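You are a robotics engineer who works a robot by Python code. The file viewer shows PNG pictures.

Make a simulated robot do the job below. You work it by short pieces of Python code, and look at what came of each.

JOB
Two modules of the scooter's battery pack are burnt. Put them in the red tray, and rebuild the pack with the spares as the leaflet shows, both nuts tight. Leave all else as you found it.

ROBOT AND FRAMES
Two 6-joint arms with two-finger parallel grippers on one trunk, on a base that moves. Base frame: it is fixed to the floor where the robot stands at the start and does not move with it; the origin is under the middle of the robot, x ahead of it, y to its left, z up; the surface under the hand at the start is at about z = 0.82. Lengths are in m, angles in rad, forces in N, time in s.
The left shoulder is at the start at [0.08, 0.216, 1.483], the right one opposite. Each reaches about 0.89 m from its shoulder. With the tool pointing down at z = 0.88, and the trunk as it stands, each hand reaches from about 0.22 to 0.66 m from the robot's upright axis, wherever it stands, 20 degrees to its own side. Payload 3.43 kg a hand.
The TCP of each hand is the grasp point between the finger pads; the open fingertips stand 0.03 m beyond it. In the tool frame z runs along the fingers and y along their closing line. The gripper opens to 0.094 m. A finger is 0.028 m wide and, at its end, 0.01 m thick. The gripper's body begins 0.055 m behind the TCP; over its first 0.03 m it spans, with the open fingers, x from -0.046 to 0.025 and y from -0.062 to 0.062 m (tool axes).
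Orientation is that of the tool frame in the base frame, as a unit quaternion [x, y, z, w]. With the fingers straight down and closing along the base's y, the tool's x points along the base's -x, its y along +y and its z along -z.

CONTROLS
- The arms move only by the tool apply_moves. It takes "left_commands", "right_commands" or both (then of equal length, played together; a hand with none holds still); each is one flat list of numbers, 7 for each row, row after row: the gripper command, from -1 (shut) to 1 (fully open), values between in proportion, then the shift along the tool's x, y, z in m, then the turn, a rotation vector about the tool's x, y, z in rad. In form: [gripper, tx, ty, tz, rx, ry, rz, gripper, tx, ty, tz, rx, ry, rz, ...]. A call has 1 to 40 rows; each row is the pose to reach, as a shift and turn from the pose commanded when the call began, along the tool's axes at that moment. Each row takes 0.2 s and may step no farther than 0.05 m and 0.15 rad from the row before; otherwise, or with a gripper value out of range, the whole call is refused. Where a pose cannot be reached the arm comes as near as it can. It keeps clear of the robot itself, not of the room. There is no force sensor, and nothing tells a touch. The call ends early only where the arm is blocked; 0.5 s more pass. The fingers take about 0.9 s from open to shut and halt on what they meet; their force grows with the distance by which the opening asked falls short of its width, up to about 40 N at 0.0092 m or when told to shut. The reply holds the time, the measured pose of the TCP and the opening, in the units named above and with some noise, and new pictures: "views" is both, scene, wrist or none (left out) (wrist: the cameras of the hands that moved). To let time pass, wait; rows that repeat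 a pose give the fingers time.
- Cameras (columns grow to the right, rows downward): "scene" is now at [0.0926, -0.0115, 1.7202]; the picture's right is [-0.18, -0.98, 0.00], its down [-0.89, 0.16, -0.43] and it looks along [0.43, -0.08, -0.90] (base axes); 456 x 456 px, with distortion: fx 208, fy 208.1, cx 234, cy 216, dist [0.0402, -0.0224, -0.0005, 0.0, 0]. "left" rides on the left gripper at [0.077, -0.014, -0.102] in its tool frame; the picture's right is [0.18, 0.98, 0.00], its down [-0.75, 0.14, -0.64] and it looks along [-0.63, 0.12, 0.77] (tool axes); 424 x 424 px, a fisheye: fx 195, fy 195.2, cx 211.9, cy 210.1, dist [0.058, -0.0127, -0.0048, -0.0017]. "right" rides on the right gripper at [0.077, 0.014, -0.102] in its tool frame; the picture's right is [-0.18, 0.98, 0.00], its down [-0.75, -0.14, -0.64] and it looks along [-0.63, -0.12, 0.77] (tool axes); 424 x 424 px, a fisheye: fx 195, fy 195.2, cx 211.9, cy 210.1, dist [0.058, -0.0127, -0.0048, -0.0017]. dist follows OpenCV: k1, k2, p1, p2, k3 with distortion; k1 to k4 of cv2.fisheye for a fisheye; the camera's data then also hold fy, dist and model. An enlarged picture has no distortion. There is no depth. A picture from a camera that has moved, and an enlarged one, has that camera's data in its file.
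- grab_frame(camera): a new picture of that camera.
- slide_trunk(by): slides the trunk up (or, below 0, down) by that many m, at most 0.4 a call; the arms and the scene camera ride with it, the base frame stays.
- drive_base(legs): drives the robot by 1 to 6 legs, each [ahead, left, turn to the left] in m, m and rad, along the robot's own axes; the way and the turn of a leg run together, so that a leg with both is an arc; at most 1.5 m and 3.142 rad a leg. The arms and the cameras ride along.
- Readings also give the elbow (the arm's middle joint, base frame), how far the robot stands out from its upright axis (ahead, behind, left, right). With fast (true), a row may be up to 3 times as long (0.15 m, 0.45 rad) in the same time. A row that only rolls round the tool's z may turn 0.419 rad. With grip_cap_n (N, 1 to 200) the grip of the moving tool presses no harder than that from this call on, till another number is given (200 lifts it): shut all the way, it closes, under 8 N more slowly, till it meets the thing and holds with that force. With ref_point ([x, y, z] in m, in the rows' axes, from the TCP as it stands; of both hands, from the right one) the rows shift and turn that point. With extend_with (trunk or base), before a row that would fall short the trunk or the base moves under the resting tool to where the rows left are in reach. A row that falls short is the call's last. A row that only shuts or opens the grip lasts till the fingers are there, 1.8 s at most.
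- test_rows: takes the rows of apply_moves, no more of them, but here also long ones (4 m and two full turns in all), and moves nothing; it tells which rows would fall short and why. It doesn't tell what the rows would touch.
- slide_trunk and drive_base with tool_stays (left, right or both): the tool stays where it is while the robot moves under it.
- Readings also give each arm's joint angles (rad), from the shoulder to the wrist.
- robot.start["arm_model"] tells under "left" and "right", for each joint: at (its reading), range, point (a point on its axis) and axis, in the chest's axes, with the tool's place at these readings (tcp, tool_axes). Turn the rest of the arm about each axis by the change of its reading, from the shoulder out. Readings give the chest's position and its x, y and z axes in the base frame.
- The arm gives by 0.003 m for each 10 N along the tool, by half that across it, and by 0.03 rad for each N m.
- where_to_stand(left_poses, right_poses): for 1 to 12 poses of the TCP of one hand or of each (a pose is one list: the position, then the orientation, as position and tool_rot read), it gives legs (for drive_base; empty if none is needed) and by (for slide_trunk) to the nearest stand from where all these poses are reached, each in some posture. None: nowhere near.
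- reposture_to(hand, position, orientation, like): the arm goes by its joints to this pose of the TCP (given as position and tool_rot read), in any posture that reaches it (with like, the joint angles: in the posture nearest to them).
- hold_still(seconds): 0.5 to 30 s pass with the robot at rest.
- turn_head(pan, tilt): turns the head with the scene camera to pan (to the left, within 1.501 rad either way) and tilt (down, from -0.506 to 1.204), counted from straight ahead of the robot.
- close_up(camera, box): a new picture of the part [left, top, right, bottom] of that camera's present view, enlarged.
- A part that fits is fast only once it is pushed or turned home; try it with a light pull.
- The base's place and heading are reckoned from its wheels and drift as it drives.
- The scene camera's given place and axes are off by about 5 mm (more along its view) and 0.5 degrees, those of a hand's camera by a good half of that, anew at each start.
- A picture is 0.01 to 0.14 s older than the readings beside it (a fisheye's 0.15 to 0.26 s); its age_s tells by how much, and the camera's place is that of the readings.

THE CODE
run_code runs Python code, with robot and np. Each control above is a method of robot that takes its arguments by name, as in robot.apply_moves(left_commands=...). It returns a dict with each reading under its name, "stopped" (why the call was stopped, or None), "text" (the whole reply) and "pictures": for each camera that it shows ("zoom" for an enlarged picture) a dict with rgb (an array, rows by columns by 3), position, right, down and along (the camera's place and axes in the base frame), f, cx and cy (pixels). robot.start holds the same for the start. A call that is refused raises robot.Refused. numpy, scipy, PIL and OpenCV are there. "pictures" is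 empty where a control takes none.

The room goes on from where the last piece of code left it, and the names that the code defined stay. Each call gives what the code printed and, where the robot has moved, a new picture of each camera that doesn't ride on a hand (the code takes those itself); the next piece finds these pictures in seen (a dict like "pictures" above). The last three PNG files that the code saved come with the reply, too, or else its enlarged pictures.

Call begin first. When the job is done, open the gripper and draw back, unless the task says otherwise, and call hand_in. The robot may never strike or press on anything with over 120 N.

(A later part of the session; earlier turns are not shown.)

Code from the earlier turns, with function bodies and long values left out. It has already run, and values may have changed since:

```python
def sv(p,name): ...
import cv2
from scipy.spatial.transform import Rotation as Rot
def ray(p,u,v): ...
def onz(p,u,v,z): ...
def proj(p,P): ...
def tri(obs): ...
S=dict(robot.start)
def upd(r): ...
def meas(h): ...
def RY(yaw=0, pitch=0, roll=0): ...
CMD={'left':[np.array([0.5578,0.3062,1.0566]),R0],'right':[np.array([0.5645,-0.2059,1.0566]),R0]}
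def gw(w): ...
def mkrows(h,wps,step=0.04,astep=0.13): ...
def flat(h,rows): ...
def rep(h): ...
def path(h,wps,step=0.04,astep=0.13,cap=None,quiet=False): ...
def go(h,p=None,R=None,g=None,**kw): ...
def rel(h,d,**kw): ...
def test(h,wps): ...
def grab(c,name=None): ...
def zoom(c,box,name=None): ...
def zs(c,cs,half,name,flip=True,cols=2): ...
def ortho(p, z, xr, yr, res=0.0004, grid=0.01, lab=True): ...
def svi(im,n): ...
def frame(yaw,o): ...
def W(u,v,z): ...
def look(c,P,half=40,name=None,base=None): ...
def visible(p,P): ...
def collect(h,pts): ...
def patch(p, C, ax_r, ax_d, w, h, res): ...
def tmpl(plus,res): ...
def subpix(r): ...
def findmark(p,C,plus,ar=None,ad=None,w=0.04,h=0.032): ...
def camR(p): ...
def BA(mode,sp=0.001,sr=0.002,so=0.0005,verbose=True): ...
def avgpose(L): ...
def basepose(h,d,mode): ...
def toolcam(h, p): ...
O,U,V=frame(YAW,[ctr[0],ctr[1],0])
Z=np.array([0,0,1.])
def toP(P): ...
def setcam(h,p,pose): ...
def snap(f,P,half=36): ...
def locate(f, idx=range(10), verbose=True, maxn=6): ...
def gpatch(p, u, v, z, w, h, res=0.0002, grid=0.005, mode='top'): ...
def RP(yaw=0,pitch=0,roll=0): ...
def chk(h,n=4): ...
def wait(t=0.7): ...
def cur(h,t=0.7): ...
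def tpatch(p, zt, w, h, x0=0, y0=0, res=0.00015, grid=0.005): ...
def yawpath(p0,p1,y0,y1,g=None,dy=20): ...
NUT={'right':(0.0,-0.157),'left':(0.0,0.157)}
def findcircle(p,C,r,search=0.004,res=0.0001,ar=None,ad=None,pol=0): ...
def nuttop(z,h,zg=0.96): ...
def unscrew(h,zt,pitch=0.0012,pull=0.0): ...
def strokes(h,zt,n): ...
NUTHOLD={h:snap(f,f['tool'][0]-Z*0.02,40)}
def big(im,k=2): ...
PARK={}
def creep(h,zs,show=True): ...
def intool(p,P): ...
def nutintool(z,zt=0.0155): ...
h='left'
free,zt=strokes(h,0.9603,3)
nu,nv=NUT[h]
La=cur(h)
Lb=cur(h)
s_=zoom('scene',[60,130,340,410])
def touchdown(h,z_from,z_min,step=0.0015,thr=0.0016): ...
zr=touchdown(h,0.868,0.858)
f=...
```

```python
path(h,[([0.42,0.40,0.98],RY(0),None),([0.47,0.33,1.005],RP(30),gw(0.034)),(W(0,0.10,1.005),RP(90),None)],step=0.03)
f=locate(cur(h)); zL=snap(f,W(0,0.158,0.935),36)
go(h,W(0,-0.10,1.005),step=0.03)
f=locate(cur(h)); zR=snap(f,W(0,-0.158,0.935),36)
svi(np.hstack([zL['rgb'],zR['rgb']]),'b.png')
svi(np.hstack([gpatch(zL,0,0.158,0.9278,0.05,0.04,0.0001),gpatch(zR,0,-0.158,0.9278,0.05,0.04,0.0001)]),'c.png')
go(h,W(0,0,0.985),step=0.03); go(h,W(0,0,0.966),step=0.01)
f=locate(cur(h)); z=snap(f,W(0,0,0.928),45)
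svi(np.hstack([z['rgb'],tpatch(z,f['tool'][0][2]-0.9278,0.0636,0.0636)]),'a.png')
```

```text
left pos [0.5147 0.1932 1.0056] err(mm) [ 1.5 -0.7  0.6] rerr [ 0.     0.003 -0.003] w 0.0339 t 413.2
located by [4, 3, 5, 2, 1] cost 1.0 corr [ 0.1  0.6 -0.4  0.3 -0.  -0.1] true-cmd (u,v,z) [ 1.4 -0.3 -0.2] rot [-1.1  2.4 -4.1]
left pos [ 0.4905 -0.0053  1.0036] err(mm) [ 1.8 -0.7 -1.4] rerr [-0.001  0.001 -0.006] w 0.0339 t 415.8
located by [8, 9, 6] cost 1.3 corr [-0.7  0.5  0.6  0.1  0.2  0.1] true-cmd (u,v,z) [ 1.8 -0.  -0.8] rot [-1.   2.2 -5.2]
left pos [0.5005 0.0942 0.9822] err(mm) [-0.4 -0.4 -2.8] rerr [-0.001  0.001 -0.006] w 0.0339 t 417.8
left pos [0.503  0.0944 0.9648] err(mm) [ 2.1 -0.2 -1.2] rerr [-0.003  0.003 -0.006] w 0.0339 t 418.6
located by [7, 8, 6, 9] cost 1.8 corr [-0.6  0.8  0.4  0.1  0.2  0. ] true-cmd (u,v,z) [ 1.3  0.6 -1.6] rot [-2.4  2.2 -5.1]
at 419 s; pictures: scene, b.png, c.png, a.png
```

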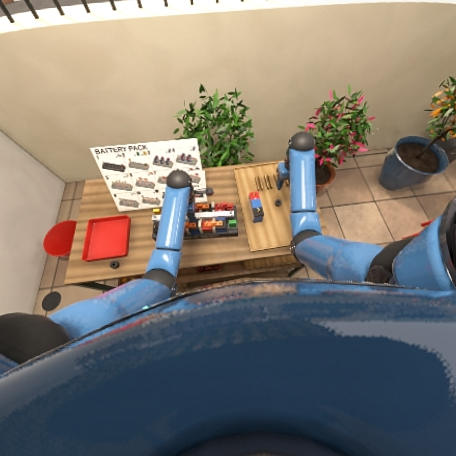

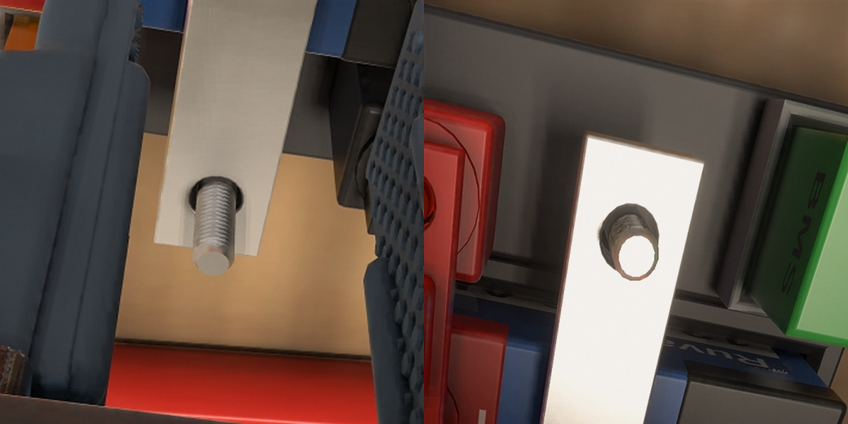

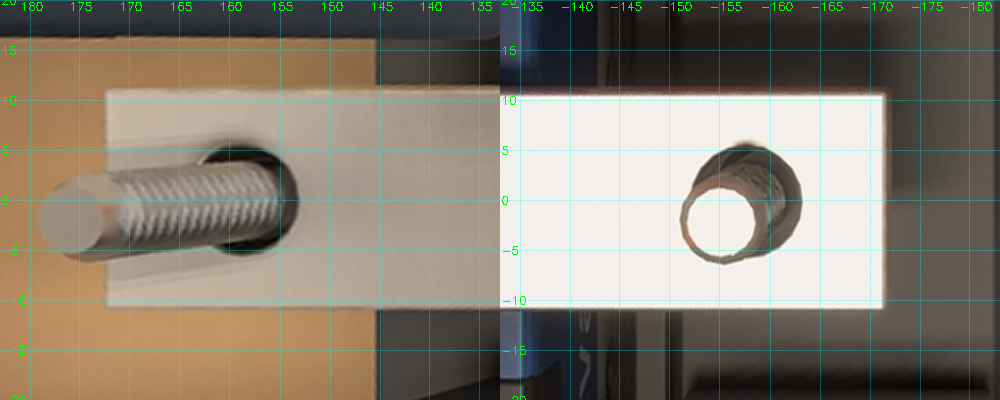

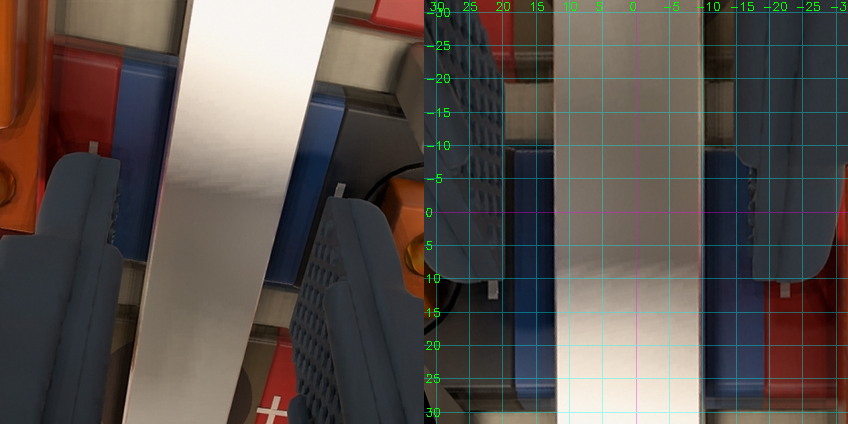

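```python
MIDX=list(range(10))
def truepose(h,marks=True,maxn=4,t=0.7):
    f=cur(h,t)
    return locate(f,MIDX,verbose=False,maxn=maxn) if marks else f
def perr(f,P,Rr):
    Pt,Rt=f['tool']; return Pt-np.array(P),(Rt*Rr.inv()).as_rotvec()
def servo(h,P,Rr,tol=0.0005,ztol=0.001,rtol=0.003,n=5,marks=True,gain=0.8,maxn=4):
    for i in range(n+1):
        f=truepose(h,marks,maxn); e,er=perr(f,P,Rr)
        ok=np.hypot(e[0],e[1])<tol and abs(e[2])<ztol and abs(er[2])<rtol and np.hypot(er[0],er[1])<2*rtol
        if ok or i==n: break
        go(h,CMD[h][0]-gain*e,Rot.from_rotvec(-gain*er)*CMD[h][1],quiet=True)
    print('servo',i,'err uvz',np.round([e@U*1000,e@V*1000,e[2]*1000],2),'rot',np.round(er*1000,1),'cmd-target',np.round([(CMD[h][0]-P)@U*1000,(CMD[h][0]-P)@V*1000,(CMD[h][0]-P)[2]*1000],1))
    return f
go(h,W(-0.001,0,0.9465),step=0.007)
f=servo(h,W(0,0,0.945),RP(90))
go(h,g=-1,cap=40); f=truepose(h); print(toP(f['tool'][0]),perr(f,W(0,0,0.945),RP(90)))
STRAP_GRIP=f['tool']; z0=snap(f,W(0,0,0.928),45)
rel(h,[0,0,0.008],step=0.004); f=truepose(h); print(toP(f['tool'][0]))
s1=zoom('scene',[140,180,250,250])
rel(h,[0,0,0.036],step=0.005); f=truepose(h); print(toP(f['tool'][0])); z1=snap(f,f['tool'][0]-Z*0.017,45)
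svi(np.hstack([z0['rgb'],z1['rgb']]),'a.png'); zoom('scene',[140,165,250,275],'b.png')
```

```text
left pos [0.5005 0.0949 0.9457] err(mm) [ 0.6  0.2 -0.8] rerr [-0.003  0.003 -0.006] w 0.0339 t 420.4
servo 5 err uvz [0.13 0.03 0.91] rot [ 2.3  3.2 -1.6] cmd-target [-0.5  0.2  0.9]
left pos [0.5018 0.0949 0.9459] err(mm) [ 1.4  0.  -0. ] rerr [ 0.001 -0.001  0.   ] w 0.0219 t 428.2
[ 0.0004 -0.      0.9455] (array([ 0.0004, -0.0001,  0.0005]), array([ 0.0023,  0.0032, -0.0019]))
left pos [0.501  0.0956 0.9536] err(mm) [ 0.6  0.7 -0.3] rerr [ 0.001 -0.001  0.   ] w 0.0219 t 429.8
[0.0002 0.0004 0.9531]
left pos [0.5014 0.0966 0.99  ] err(mm) [1.  1.7 0.1] rerr [0.001 0.002 0.   ] w 0.0219 t 432.4
[0.0005 0.0012 0.9885]
at 433 s; pictures: scene, a.png, b.png
```

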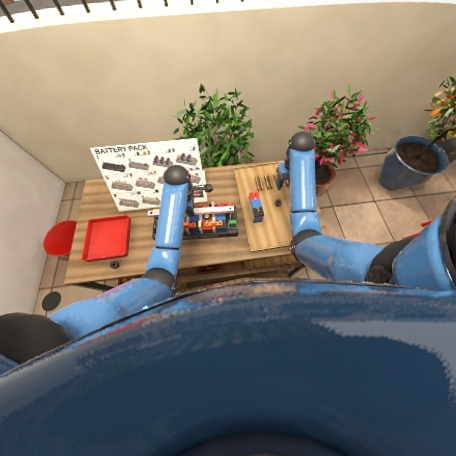

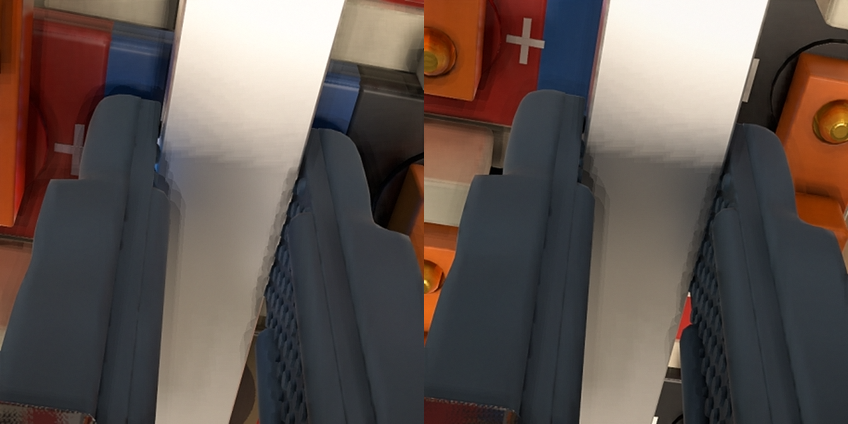

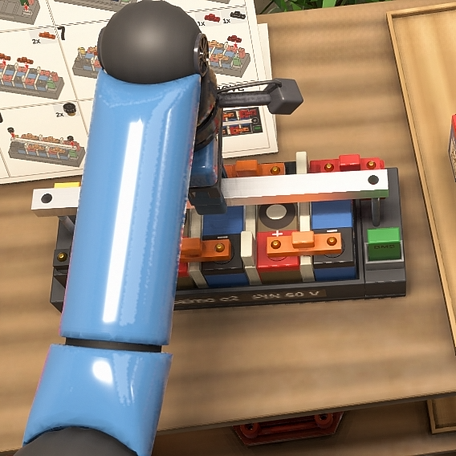

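```python
path(h,[(W(-0.085,0,0.985),RP(90),None),(W(-0.14,-0.01,0.945),None,None)],step=0.015)
go(h,W(-0.14,-0.01,0.90),step=0.015)
f=cur(h); sv(f,'a.png'); zoom('scene',[120,190,260,300],'b.png')
```

```text
left pos [0.3628 0.1028 0.9439] err(mm) [ 2.   1.  -1.1] rerr [ 0.003  0.003 -0.002] w 0.0219 t 435.6
left pos [0.3644 0.1032 0.8992] err(mm) [ 3.6  1.4 -0.8] rerr [ 0.003  0.003 -0.002] w 0.0219 t 436.7
at 437 s; pictures: scene, a.png, b.png
```

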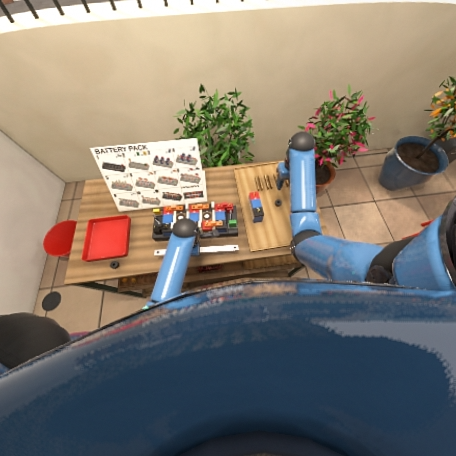

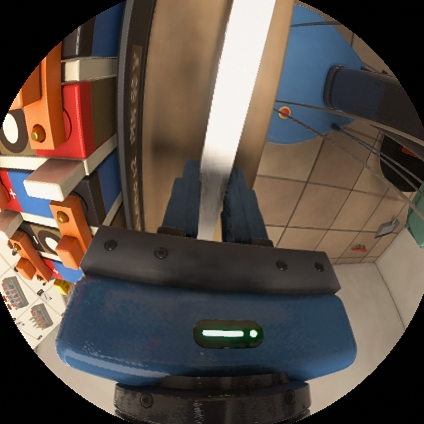

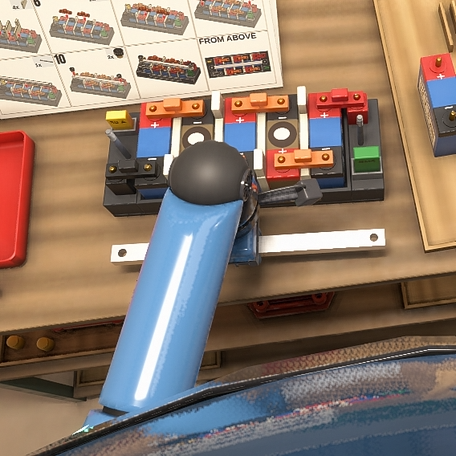

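```python
ft=toolcam(h,f)
for uv in[(56,345),(357,350),(68,290),(345,300),(82,262),(340,280),(72,250)]:
    o,d=ray(ft,*uv); print(uv,[np.round((o+d*(x-o[0])/d[0])*1000) for x in(0.025,0.015)])
```

```text
(56, 345) [array([  25.,  -44., -100.]), array([  15.,  -49., -100.])]
(357, 350) [array([  25.,   43., -100.]), array([ 15.,  54., -99.])]
(68, 290) [array([ 25., -46., -84.]), array([ 15., -52., -80.])]
(345, 300) [array([ 25.,  45., -80.]), array([ 15.,  57., -76.])]
(82, 262) [array([ 25., -45., -74.]), array([ 15., -51., -68.])]
(340, 280) [array([ 25.,  47., -71.]), array([ 15.,  59., -65.])]
(72, 250) [array([ 25., -51., -70.]), array([ 15., -58., -64.])]
at 437 s; pictures: none, as the robot has not moved
```

```python
go(h,W(-0.142,-0.01,0.860),step=0.01)
zr=touchdown(h,0.857,0.847); print(zr)
if zr:
    creep(h,[zr]); f=cur(h); PARK['strap']=(CMD[h][0].copy(),CMD[h][1],f['tool'])
    z0=snap(f,f['tool'][0]-Z*0.017,45)
    go(h,g=gw(0.036)); f=cur(h); z1=snap(f,f['tool'][0]-Z*0.017,45); print(f['tool'][0]-PARK['strap'][2][0])
    rel(h,[0,0,0.08],step=0.015)
    svi(np.hstack([z0['rgb'],z1['rgb']]),'a.png')
    path(h,[(W(-0.085,0,0.985),None,None),(W(-0.042,0.08,1.0),None,gw(0.026))],step=0.025)
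    f=locate(cur(h)); sv(f,'b.png')
```

```text
left pos [0.3607 0.101  0.8597] err(mm) [ 1.9 -1.1 -0.3] rerr [ 0.003  0.003 -0.002] w 0.0219 t 438.8
  cmd 0.8570 read 0.8565 [ 2.  -0.5 -0.5]
  cmd 0.8555 read 0.8537 [ 2.3 -0.6 -1.8]
  cmd 0.8540 read 0.8544 [ 1.4 -1.   0.4]
  cmd 0.8525 read 0.8544 [ 1.4 -1.   1.9]
0.8544
cmd 0.8544 read [0.3602 0.1011 0.8544] dz 0.0
left pos [0.3605 0.1012 0.8541] err(mm) [ 1.7 -0.9 -0.3] rerr [ 0.003  0.003 -0.002] w 0.0367 t 444.8
[-0.0001  0.     -0.0003]
left pos [0.3586 0.1022 0.9329] err(mm) [-0.2  0.1 -1.5] rerr [ 0.003  0.003 -0.002] w 0.0367 t 447.1
left pos [0.4685 0.1807 1.    ] err(mm) [-0.5  1.5  0. ] rerr [-0.001 -0.001 -0.002] w 0.0263 t 449.3
located by [5, 2, 4, 6, 3] cost 0.2 corr [ 0.   0.1  0.1  0.  -0.  -0.1] true-cmd (u,v,z) [-0.4  0.5  0.5] rot [-0.8 -3.1 -1.1]
at 450 s; pictures: scene, a.png, b.png
```

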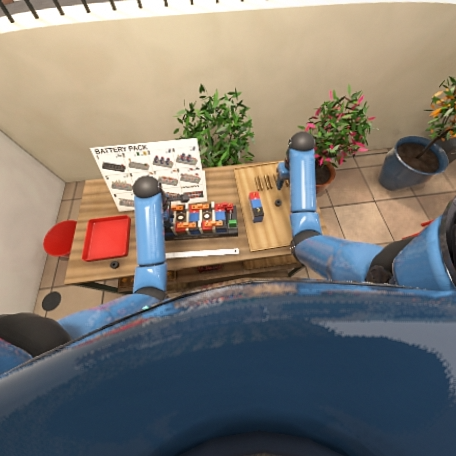

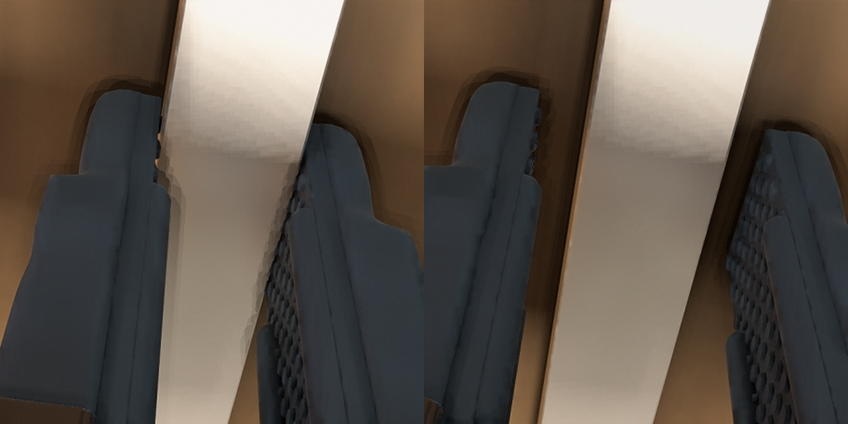

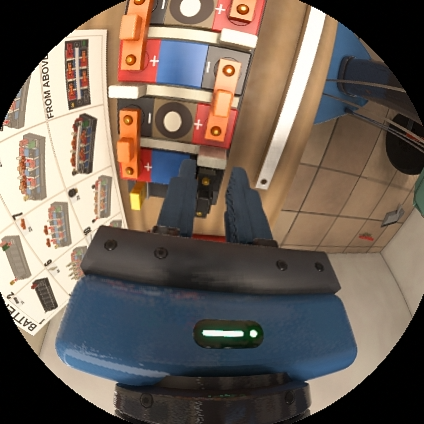

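```python
go(h,W(-0.03,0.20,1.0),step=0.03)
f=locate(cur(h)); zk=snap(f,W(-0.042,0.135,0.925),45); zk2=snap(f,W(0.042,0.084,0.925),50)
svi(np.vstack([gpatch(zk,-0.042,0.135,0.925,0.09,0.045,0.0001),gpatch(zk2,0.042,0.084,0.925,0.09,0.045,0.0001)]),'a.png')
```

```text
left pos [0.4961 0.2973 0.9982] err(mm) [ 0.5  0.5 -1.8] rerr [-0.001 -0.001 -0.002] w 0.0263 t 451.6
located by [1, 0] cost 1.2 corr [-0.2  1.1 -0.1  0.2  0.1  0.3] true-cmd (u,v,z) [ 0.8  0.5 -2.1] rot [-0.4 -4.1 -0.9]
at 452 s; pictures: scene, a.png
```

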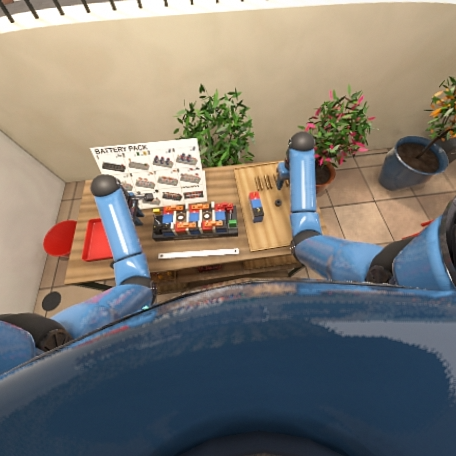

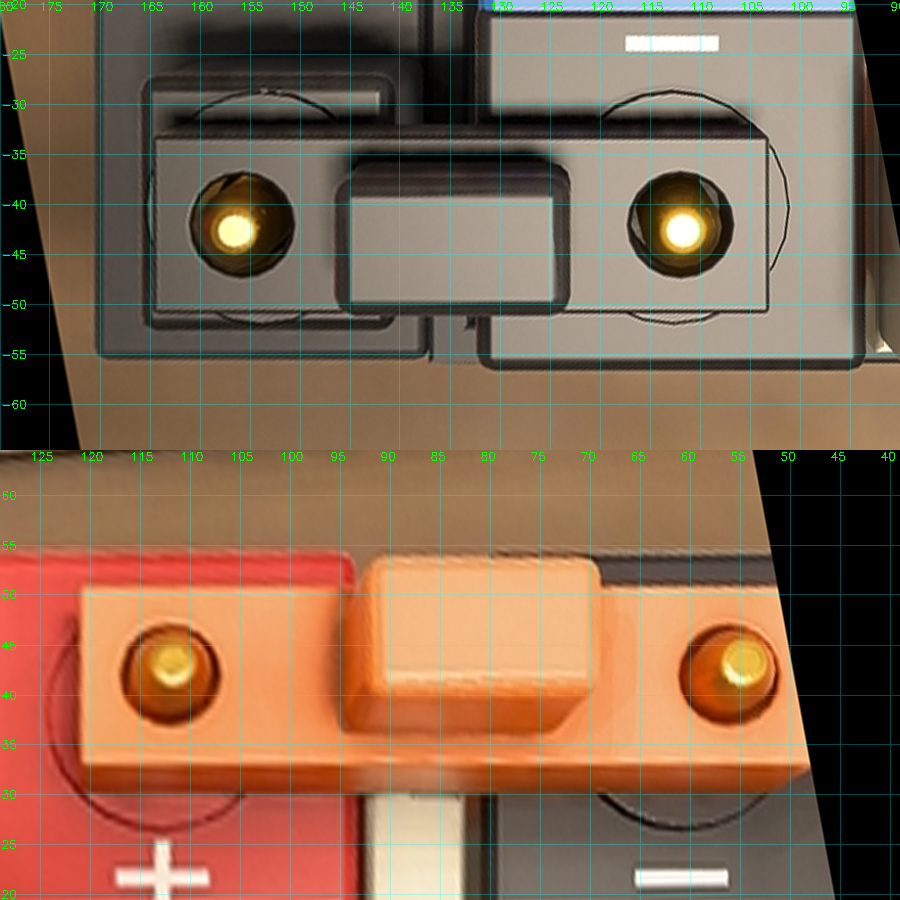

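```python
LINK={'black':(-0.042,0.134),'red':(0.042,-0.134),'b1':(0.042,0.084),'b2':(0.042,-0.028),'f1':(-0.042,0.028),'f2':(-0.042,-0.084)}
GRIP={}
def link_grip(h,nm,yaw=90,cap=25):
    u,v=LINK[nm]
    go(h,W(u,v,0.995),RP(yaw),gw(0.027),step=0.03,quiet=True)
    go(h,W(u,v,0.975),step=0.01,quiet=True)
    f=servo(h,W(u,v,0.975),RP(yaw),tol=0.001,ztol=0.002,rtol=0.006,n=2)
    rel(h,[0,0,-0.0175],step=0.006,quiet=True)
    f=servo(h,W(u,v,0.9575),RP(yaw),tol=0.0006,rtol=0.004,n=3)
    za=snap(f,W(u,v,0.93),55)
    go(h,g=-1,cap=cap); f=truepose(h); zb=snap(f,W(u,v,0.93),55)
    GRIP[nm]=dict(tool=f['tool'],z=zb,yaw=yaw,cmd=list(CMD[h])); print('grip at',toP(f['tool'][0]))
    return za,zb
za,zb=link_grip(h,'black')
rel(h,[0,0,0.004],step=0.002); f=truepose(h); print(toP(f['tool'][0])); zc=snap(f,f['tool'][0]-Z*0.0275,55)
svi(np.hstack([za['rgb'],zb['rgb'],zc['rgb']]),'a.png')
```

```text
servo 0 err uvz [ 0.43 -0.61 -0.83] rot [-0.  -4.2 -1.6] cmd-target [0. 0. 0.]
servo 3 err uvz [ 0.36  0.23 -0.03] rot [-0.2 -2.9 -1.1] cmd-target [-0.5  1.   0.3]
left pos [0.4762 0.2338 0.9581] err(mm) [ 0.9 -0.   0.3] rerr [0.001 0.004 0.001] w 0.0119 t 461.9
grip at [-0.042   0.1345  0.9573]
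left pos [0.4767 0.2334 0.961 ] err(mm) [ 1.4 -0.4 -0.8] rerr [0.001 0.004 0.001] w 0.0119 t 463.2
[-0.0416  0.1345  0.9612]
at 464 s; pictures: scene, a.png
```

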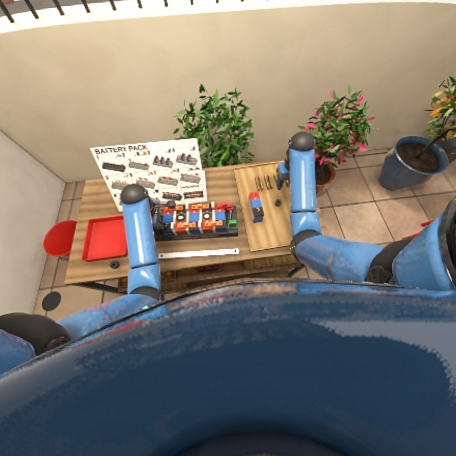

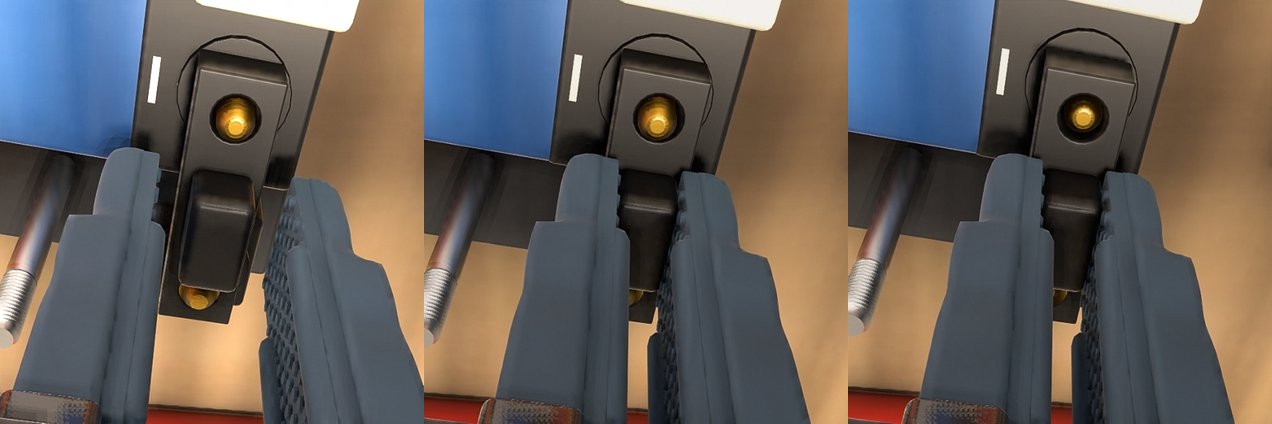

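```python
def turnto(h,P,y0,y1):
    path(h,yawpath(CMD[h][0],P,y0,y1,dy=7.4),quiet=True)
def link_park(h,nm,xy,yaw1,zfloor,via=None):
    u,v=LINK[nm]
    rel(h,[0,0,0.978-CMD[h][0][2]],step=0.004,quiet=True)
    go(h,np.r_[CMD[h][0][:2],1.005],step=0.015,quiet=True)
    f=cur(h); GRIP[nm]['held']=snap(f,f['tool'][0]-Z*0.0275,55)
    turnto(h,np.array([xy[0],xy[1],1.0]),GRIP[nm]['yaw'],yaw1)
    zc=zfloor+0.0435
    go(h,[xy[0],xy[1],zc+0.03],step=0.02,quiet=True); go(h,[xy[0],xy[1],zc+0.006],step=0.008,quiet=True)
    zr=touchdown(h,zc+0.003,zc-0.006); print('down at',zr)
    if not zr: return None
    creep(h,[zr],False); f=cur(h); PARK[nm]=(CMD[h][0].copy(),CMD[h][1],f['tool'],yaw1)
    go(h,g=gw(0.027),quiet=True); f=cur(h); z1=snap(f,f['tool'][0]-Z*0.0275,55)
    rel(h,[0,0,0.03],step=0.01,quiet=True); rel(h,[0,0,1.0-CMD[h][0][2]],step=0.03,quiet=True)
    return z1
z1=link_park(h,'black',(0.40,0.345),-83,0.8205)
svi(np.hstack([GRIP['black']['held']['rgb'],z1['rgb']]),'a.png')
```

```text
cmd 0.8670 read 0.8661 [ 1.  -0.5 -0.9]
  cmd 0.8655 read 0.8655 [ 0.6 -0.2  0. ]
  cmd 0.8640 read 0.8645 [ 0.1 -0.9  0.5]
  cmd 0.8625 read 0.8645 [ 0.  -0.9  2. ]
down at 0.8645
at 484 s; pictures: scene, a.png
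```

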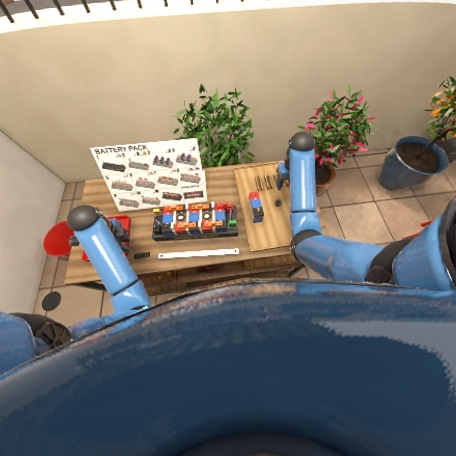

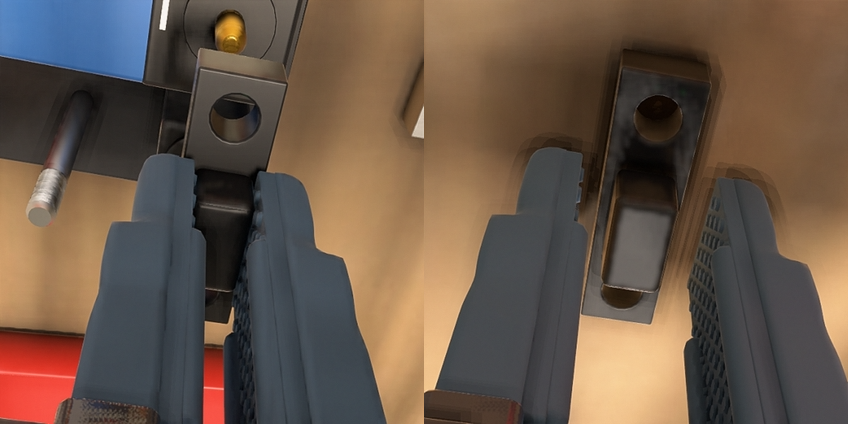

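```python
h='right'
turnto(h,W(0.042,-0.134,1.01),7,-90)
za,zb=link_grip(h,'red',-90)
z1=link_park(h,'red',(0.565,-0.385),-83,0.8265)
svi(np.hstack([za['rgb'],GRIP['red']['held']['rgb'],z1['rgb']]),'a.png')
```

```text
servo 0 err uvz [ 0.36 -0.37 -0.27] rot [ 1.3 -0.8 -3.5] cmd-target [0. 0. 0.]
servo 0 err uvz [-0.32  0.06 -0.48] rot [ 2.1 -1.8 -2.9] cmd-target [0. 0. 0.]
right pos [ 0.5263 -0.0436  0.9562] err(mm) [ 0.1 -0.1 -1.3] rerr [ 0.003 -0.    -0.003] w 0.0122 t 493.2
grip at [ 0.0423 -0.1342  0.9572]
  cmd 0.8730 read 0.8722 [ 1.1 -1.2 -0.8]
  cmd 0.8715 read 0.8726 [ 1.2 -0.4  1.1]
  cmd 0.8700 read 0.8726 [ 1.2 -0.3  2.6]
down at 0.8726
at 510 s; pictures: scene, a.png
```

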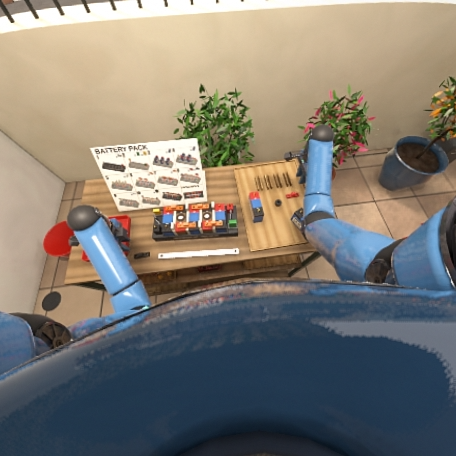

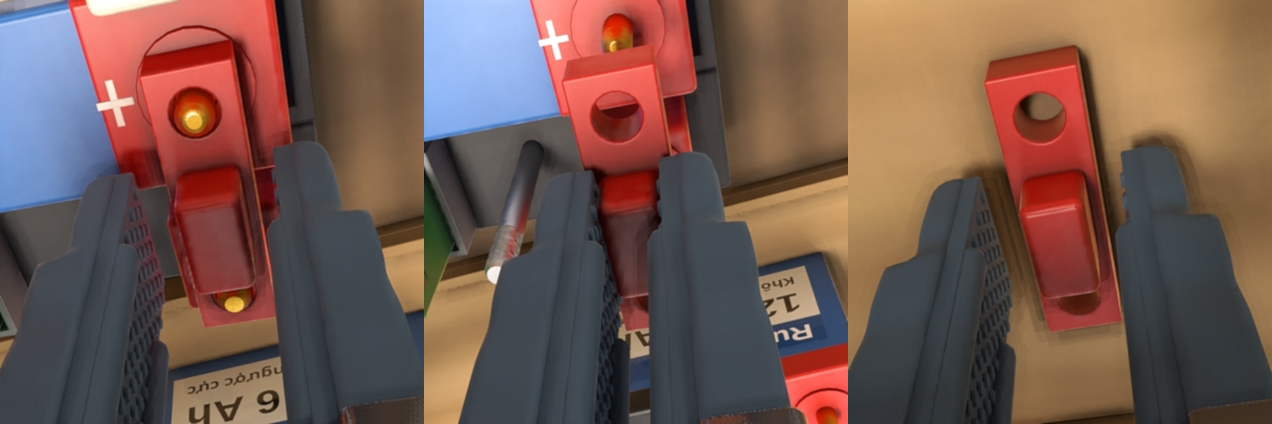

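```python
h='left'; ims=[]
for nm,x in(('f1',0.44),('f2',0.48)):
    turnto(h,W(*LINK[nm],1.005),-83,90)
    za,zb=link_grip(h,nm,90)
    z1=link_park(h,nm,(x,0.345),-83,0.8205)
    ims.append(np.hstack([za['rgb'],GRIP[nm]['held']['rgb'],z1['rgb']]))
svi(cv2.resize(np.vstack(ims),None,fx=0.7,fy=0.7,interpolation=cv2.INTER_AREA),'a.png')
```

```text
servo 1 err uvz [ 0.43 -0.37  0.33] rot [ 1.4  1.  -2.4] cmd-target [-0.9  0.3  1.5]
servo 0 err uvz [ 0.09 -0.43  0.66] rot [ 1.6  1.1 -2.5] cmd-target [-0.9  0.3  1.5]
left pos [0.4629 0.1279 0.9595] err(mm) [ 1.1 -0.   0.5] rerr [0.001 0.001 0.002] w 0.012 t 522.1
grip at [-0.0414  0.0276  0.9582]
  cmd 0.8670 read 0.8670 [ 2.  -1.3  0. ]
  cmd 0.8655 read 0.8649 [ 2.6 -0.9 -0.6]
  cmd 0.8640 read 0.8647 [ 2.4 -0.7  0.7]
  cmd 0.8625 read 0.8647 [ 2.3 -0.6  2.2]
down at 0.8647
servo 0 err uvz [ 0.67  0.1  -0.49] rot [1.8 2.6 0.2] cmd-target [0. 0. 0.]
servo 3 err uvz [ 0.04 -0.05 -0.37] rot [-3.1  1.5 -0.3] cmd-target [-1.6  0.2  0.2]
left pos [0.4499 0.016  0.9572] err(mm) [ 2.5 -0.8 -0.5] rerr [0.002 0.004 0.001] w 0.0119 t 557.7
grip at [-0.0415 -0.0842  0.9576]
  cmd 0.8670 read 0.8655 [ 1.8 -0.8 -1.5]
  cmd 0.8655 read 0.8644 [ 1.7 -1.7 -1.1]
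  cmd 0.8640 read 0.8639 [ 1.4 -1.5 -0.1]
  cmd 0.8625 read 0.8639 [ 1.4 -1.5  1.4]
  cmd 0.8610 read 0.8639 [ 1.4 -1.5  2.9]
down at 0.8639
at 580 s; pictures: scene, a.png
```

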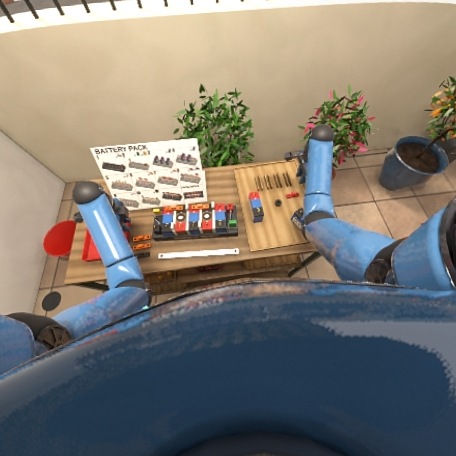

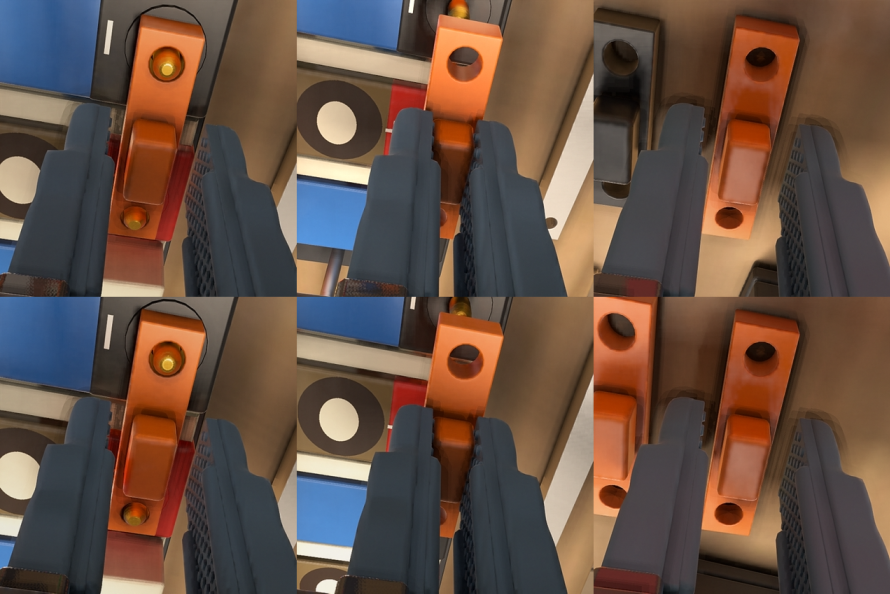

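```python
ims=[]
for nm,x in(('b1',0.52),('b2',0.56)):
    turnto(h,W(*LINK[nm],1.005),-83,90)
    za,zb=link_grip(h,nm,90)
    z1=link_park(h,nm,(x,0.345),-83,0.8205)
    ims.append(np.hstack([za['rgb'],GRIP[nm]['held']['rgb'],z1['rgb']]))
svi(cv2.resize(np.vstack(ims),None,fx=0.7,fy=0.7,interpolation=cv2.INTER_AREA),'a.png')
turnto(h,np.array([0.45,0.48,1.02]),-83,7)
zoom('scene',[120,170,260,280],'b.png')
```

```text
servo 1 err uvz [ 0.14  0.21 -0.62] rot [ 1.9 -2.2 -3.8] cmd-target [-0.4  1.2 -0.3]
servo 0 err uvz [ 0.48  0.19 -0.41] rot [ 1.2 -2.2 -3.6] cmd-target [-0.4  1.2 -0.3]
left pos [0.5544 0.1739 0.9571] err(mm) [ 1.8 -0.2 -0.1] rerr [ 0.006 -0.002  0.001] w 0.0122 t 592.5
grip at [0.0429 0.0841 0.9566]
  cmd 0.8670 read 0.8655 [ 1.1  0.  -1.5]
  cmd 0.8655 read 0.8657 [ 2.5 -0.8  0.2]
  cmd 0.8640 read 0.8635 [ 0.1 -0.7 -0.5]
  cmd 0.8625 read 0.8630 [ 0.2 -0.7  0.5]
  cmd 0.8610 read 0.8630 [ 0.2 -0.7  2. ]
down at 0.863
servo 1 err uvz [ 0.38 -0.14 -0.  ] rot [-2.2  1.6 -1.1] cmd-target [-1.   0.1  0.6]
servo 0 err uvz [ 0.35  0.39 -0.13] rot [-1.4  1.  -1.7] cmd-target [-1.   0.1  0.6]
left pos [0.5395 0.062  0.9574] err(mm) [ 1.3  0.1 -0.7] rerr [-0.003  0.003 -0.001] w 0.0123 t 626.3
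grip at [ 0.0424 -0.0278  0.9578]
  cmd 0.8670 read 0.8673 [ 1.6 -0.4  0.3]
  cmd 0.8655 read 0.8650 [ 2.4  0.6 -0.5]
  cmd 0.8640 read 0.8631 [ 0.4 -0.4 -0.9]
  cmd 0.8625 read 0.8631 [ 0.5 -0.4  0.6]
  cmd 0.8610 read 0.8631 [ 0.5 -0.4  2.1]
down at 0.8631
at 652 s; pictures: scene, a.png, b.png
```

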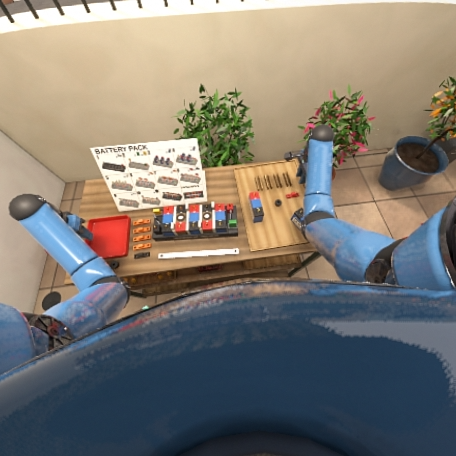

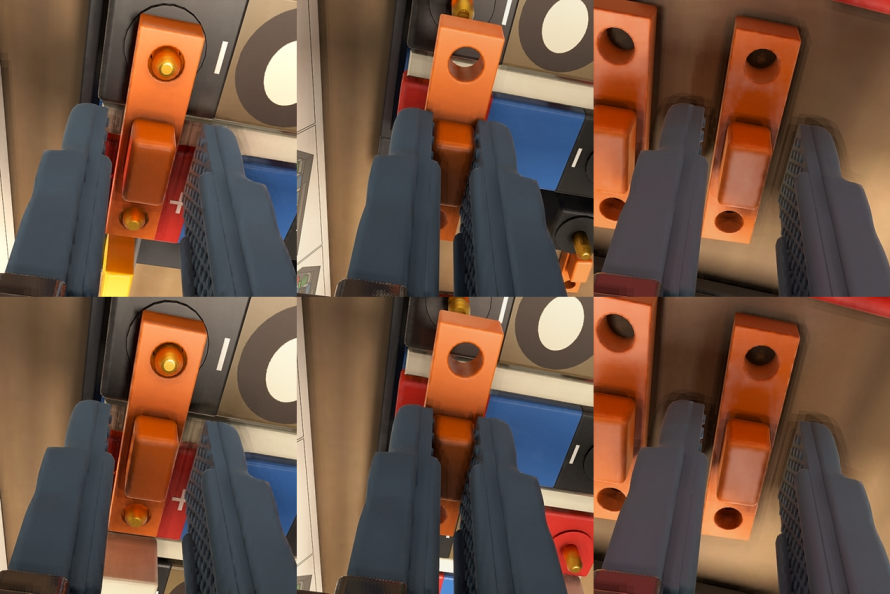

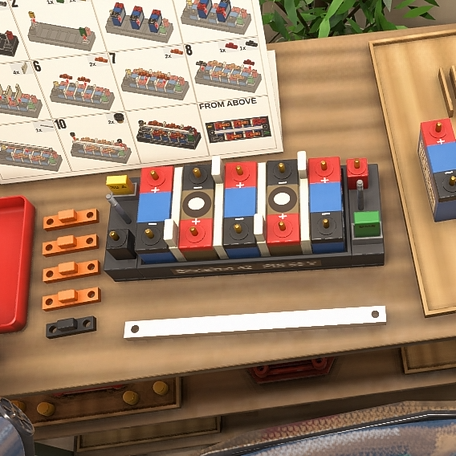

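```python
h='right'
turnto(h,np.array([0.60,-0.30,0.98]),-83,7)
RV=[]
for (x,y,z_,yaw,pit) in[(0.64,-0.28,0.95,0,0),(0.63,-0.38,0.95,0,0),(0.60,-0.33,0.97,90,0),(0.61,-0.30,0.97,-90,0)]:
    go(h,[x,y,z_],RY(yaw,pit),step=0.03)
    f=cur(h); RV.append((f,[snap(f,[0.66,yy,0.845],50) for yy in(-0.26,-0.365)]))
def wpatch(p,x,y,z,w,hh,res=0.0002,grid=0.01):
    return ortho(p,z,(x-hh/2,x+hh/2),(y-w/2,y+w/2),res,grid)
svi(np.hstack([wpatch(RV[0][1][0],0.66,-0.26,0.85,0.1,0.1),wpatch(RV[1][1][1],0.66,-0.365,0.85,0.1,0.1)]),'a.png')
svi(np.hstack([wpatch(RV[3][1][0],0.66,-0.26,0.85,0.1,0.1),wpatch(RV[2][1][1],0.66,-0.365,0.85,0.1,0.1)]),'b.png')
svi(np.hstack([ortho(RV[k][0],0.85,(0.60,0.72),(-0.42,-0.20),0.0004,0.01) for k in(2,3)]),'c.png')
```

```text
right pos [ 0.6417 -0.2817  0.9492] err(mm) [ 1.7 -1.7 -0.8] rerr [-0.004 -0.    -0.002] w 0.0267 t 656.0
right pos [ 0.631  -0.3799  0.948 ] err(mm) [ 1.   0.1 -2. ] rerr [-0.002  0.    -0.002] w 0.0267 t 658.0
right pos [ 0.6017 -0.3282  0.9697] err(mm) [ 1.7  1.8 -0.3] rerr [-0.003  0.003  0.006] w 0.0267 t 661.6
right pos [ 0.6113 -0.3012  0.9687] err(mm) [ 1.3 -1.2 -1.3] rerr [ 0.001 -0.001 -0.001] w 0.0267 t 668.0
at 669 s; pictures: scene, a.png, b.png, c.png
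```

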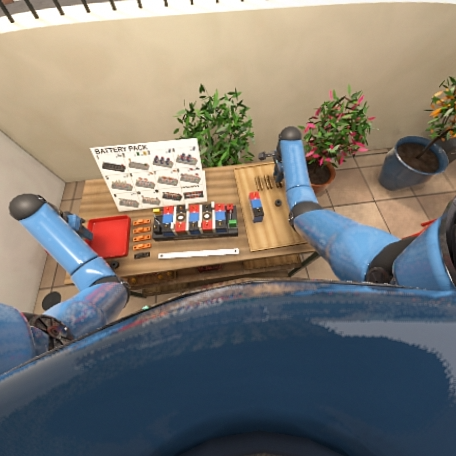

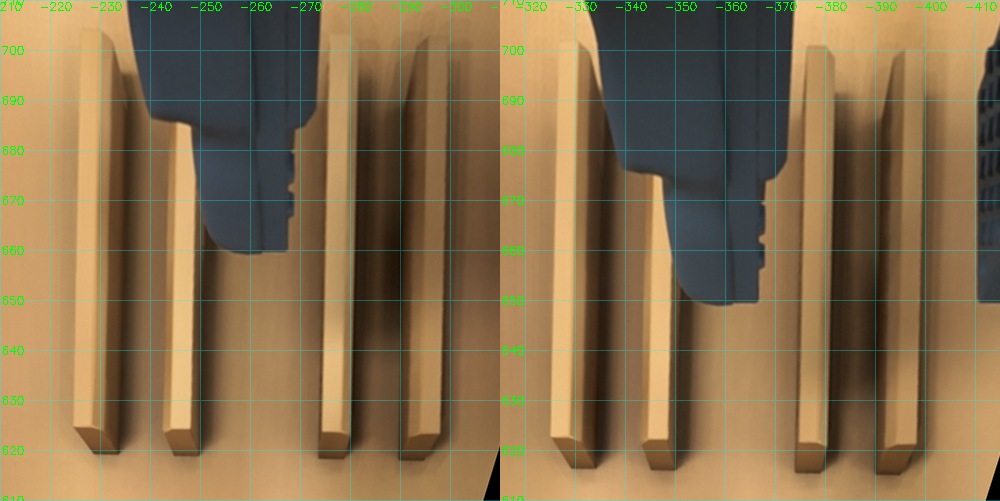

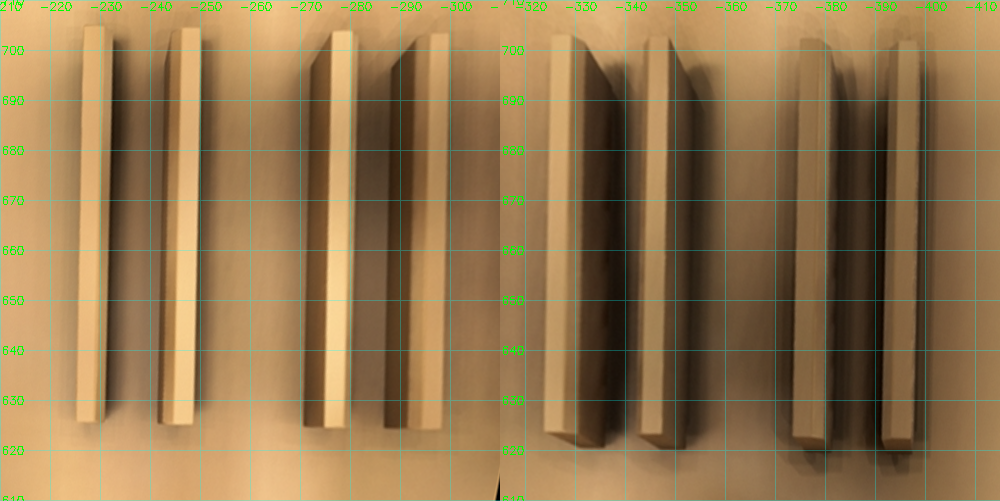

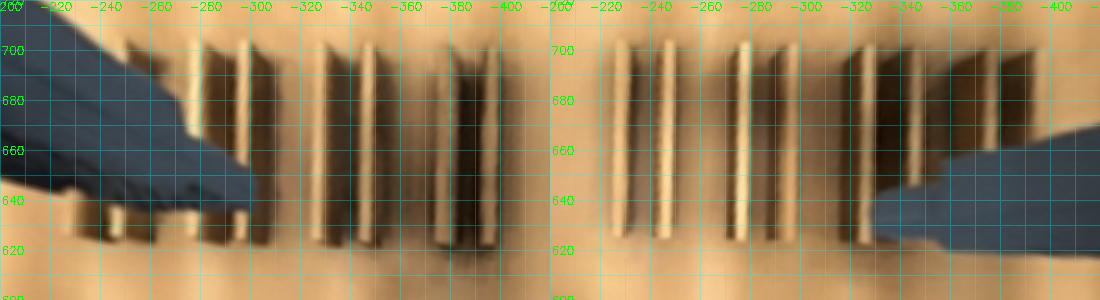

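```python
RYAW=-1.1
SLOT=[np.array([0.6645,-0.2375]),np.array([0.6635,-0.2873]),np.array([0.6625,-0.3371]),np.array([0.6615,-0.3869])]
def visible(p,P):
    u,v=proj(p,P)[0]; h=p.get('hand')
    if not((u-212)**2+(v-210)**2<215**2 and 8<v<235 and 8<u<416): return False
    if h is None: return True
    # line of sight against the fingers
    o=intool(p,p['position']); d=intool(p,P)-o; w=S[h+'_grip_width']/2
    for t in np.linspace(0.2,1,60):
        q=o+d*t
        if -0.017<q[0]<0.017 and q[2]<0.032 and w-0.005<abs(q[1])<w+0.019: return False
    return True
go(h,[0.58,-0.28,1.01],step=0.03)
turnto(h,W(0.06,-0.06,1.01),-83,0)
f=locate(cur(h),maxn=10); 
ps=[snap(f,W(0,v,0.912),75) for v in(-0.084,-0.028)]
svi(np.hstack([gpatch(ps[0],0,-0.084,0.9116,0.07,0.13,0.00016),gpatch(ps[1],0,-0.028,0.9116,0.07,0.13,0.00016)]),'a.png')
test(h,[(W(0.044,-0.084,1.01),RP(170),None)])
test(h,[(W(0.044,-0.084,1.075),RP(0),None),(W(0.044,-0.158,1.075),None,None),(W(0.06,-0.25,1.075),None,None)])
print(S['chest position'],S['trunk travel left (down, up)'])
```

```text
right pos [ 0.5809 -0.2795  1.01  ] err(mm) [0.9 0.5 0. ] rerr [ 0.    -0.003 -0.   ] w 0.0267 t 669.5
located by [6, 7, 5, 4, 9, 8, 2, 3, 1, 0] cost 2.6 corr [ 0.1  0.6  0.7  0.2 -0.  -0.7] true-cmd (u,v,z) [-0.4 -0.1  0.5] rot [-1.5 -0.7  2.3]
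every row is in reach
right hand would fall short: row 2, 3 (row 2: joint 5 at its end (1 is at the shoulder); short by 0.062 m and 0.0 rad; no clear posture reaches the last pose from here; it does with the base -0.071 m ahead and 0.071 to the left; it does with the tool turned by [0.157, -0.209, 0.0] rad about the base axes; with extend_with the robot looks for a place from which the rows are in reach)
[0.0006, 0.0014, 1.4823] [-0.814, 0.026]
at 673 s; pictures: scene, a.png
```

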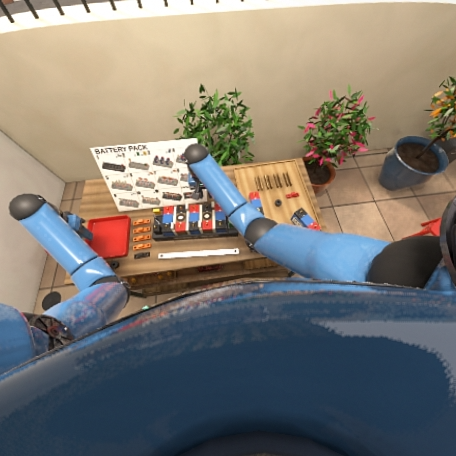

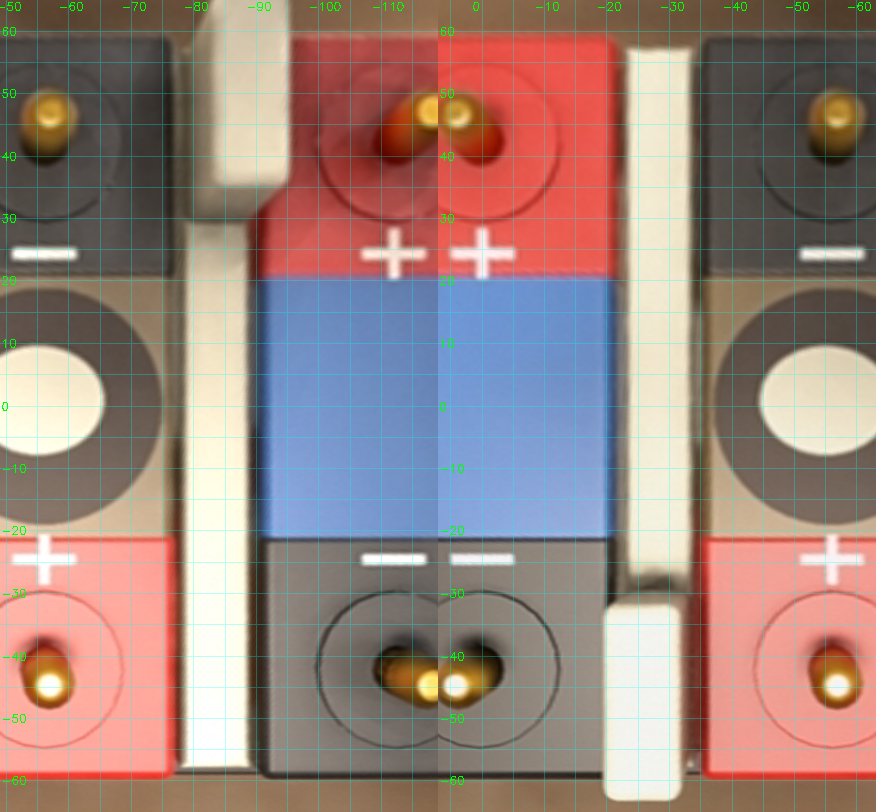

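```python
SEP={1:(-0.044,0.084,0),2:(0.044,0.028,180),3:(-0.044,-0.028,0),4:(0.044,-0.084,180)}
def sep_grip(h,k):
    u,v,yaw=SEP[k]
    go(h,W(u,v,0.995),RP(yaw),gw(0.021),step=0.03,quiet=True)
    go(h,W(u,v,0.973),step=0.01,quiet=True)
    f=servo(h,W(u,v,0.973),RP(yaw),tol=0.001,ztol=0.002,rtol=0.006,n=2)
    z0=snap(f,W(u,v,0.93),50)
    rel(h,[0,0,-0.026],step=0.006,quiet=True)
    f=servo(h,W(u,v,0.947),RP(yaw),tol=0.0006,rtol=0.004,n=3)
    za=snap(f,W(u,v,0.92),50)
    go(h,g=-1,cap=35); f=truepose(h); zb=snap(f,W(u,v,0.92),50)
    GRIP['s%d'%k]=dict(tool=f['tool'],z=zb,yaw=yaw,cmd=list(CMD[h])); print('grip at',toP(f['tool'][0]),perr(f,W(u,v,0.947),RP(yaw))[1])
    return z0,za,zb
z0,za,zb=sep_grip(h,3)
rel(h,[0,0,0.006],step=0.003); f=truepose(h); print(toP(f['tool'][0])); zc=snap(f,f['tool'][0]-Z*0.027,50)
svi(np.hstack([z0['rgb'],zb['rgb'],zc['rgb']]),'a.png')
```

```text
servo 1 err uvz [-0.82  0.39 -0.49] rot [-2.1 -0.3  2.4] cmd-target [-0.9 -0.9  0.1]
servo 3 err uvz [ 0.07  0.49 -0.11] rot [-3.2 -0.3  2.8] cmd-target [0.3 0.4 0.5]
right pos [0.4551 0.0729 0.9471] err(mm) [ 1.   0.4 -0.4] rerr [ 0.    -0.002  0.002] w 0.01 t 684.2
grip at [-0.0438 -0.0276  0.9471] [-0.0041  0.0001  0.0027]
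right pos [0.4558 0.071  0.9532] err(mm) [ 1.7 -1.5 -0.3] rerr [-0.001 -0.     0.002] w 0.01 t 685.5
[-0.0434 -0.0273  0.9529]
at 686 s; pictures: scene, a.png
```

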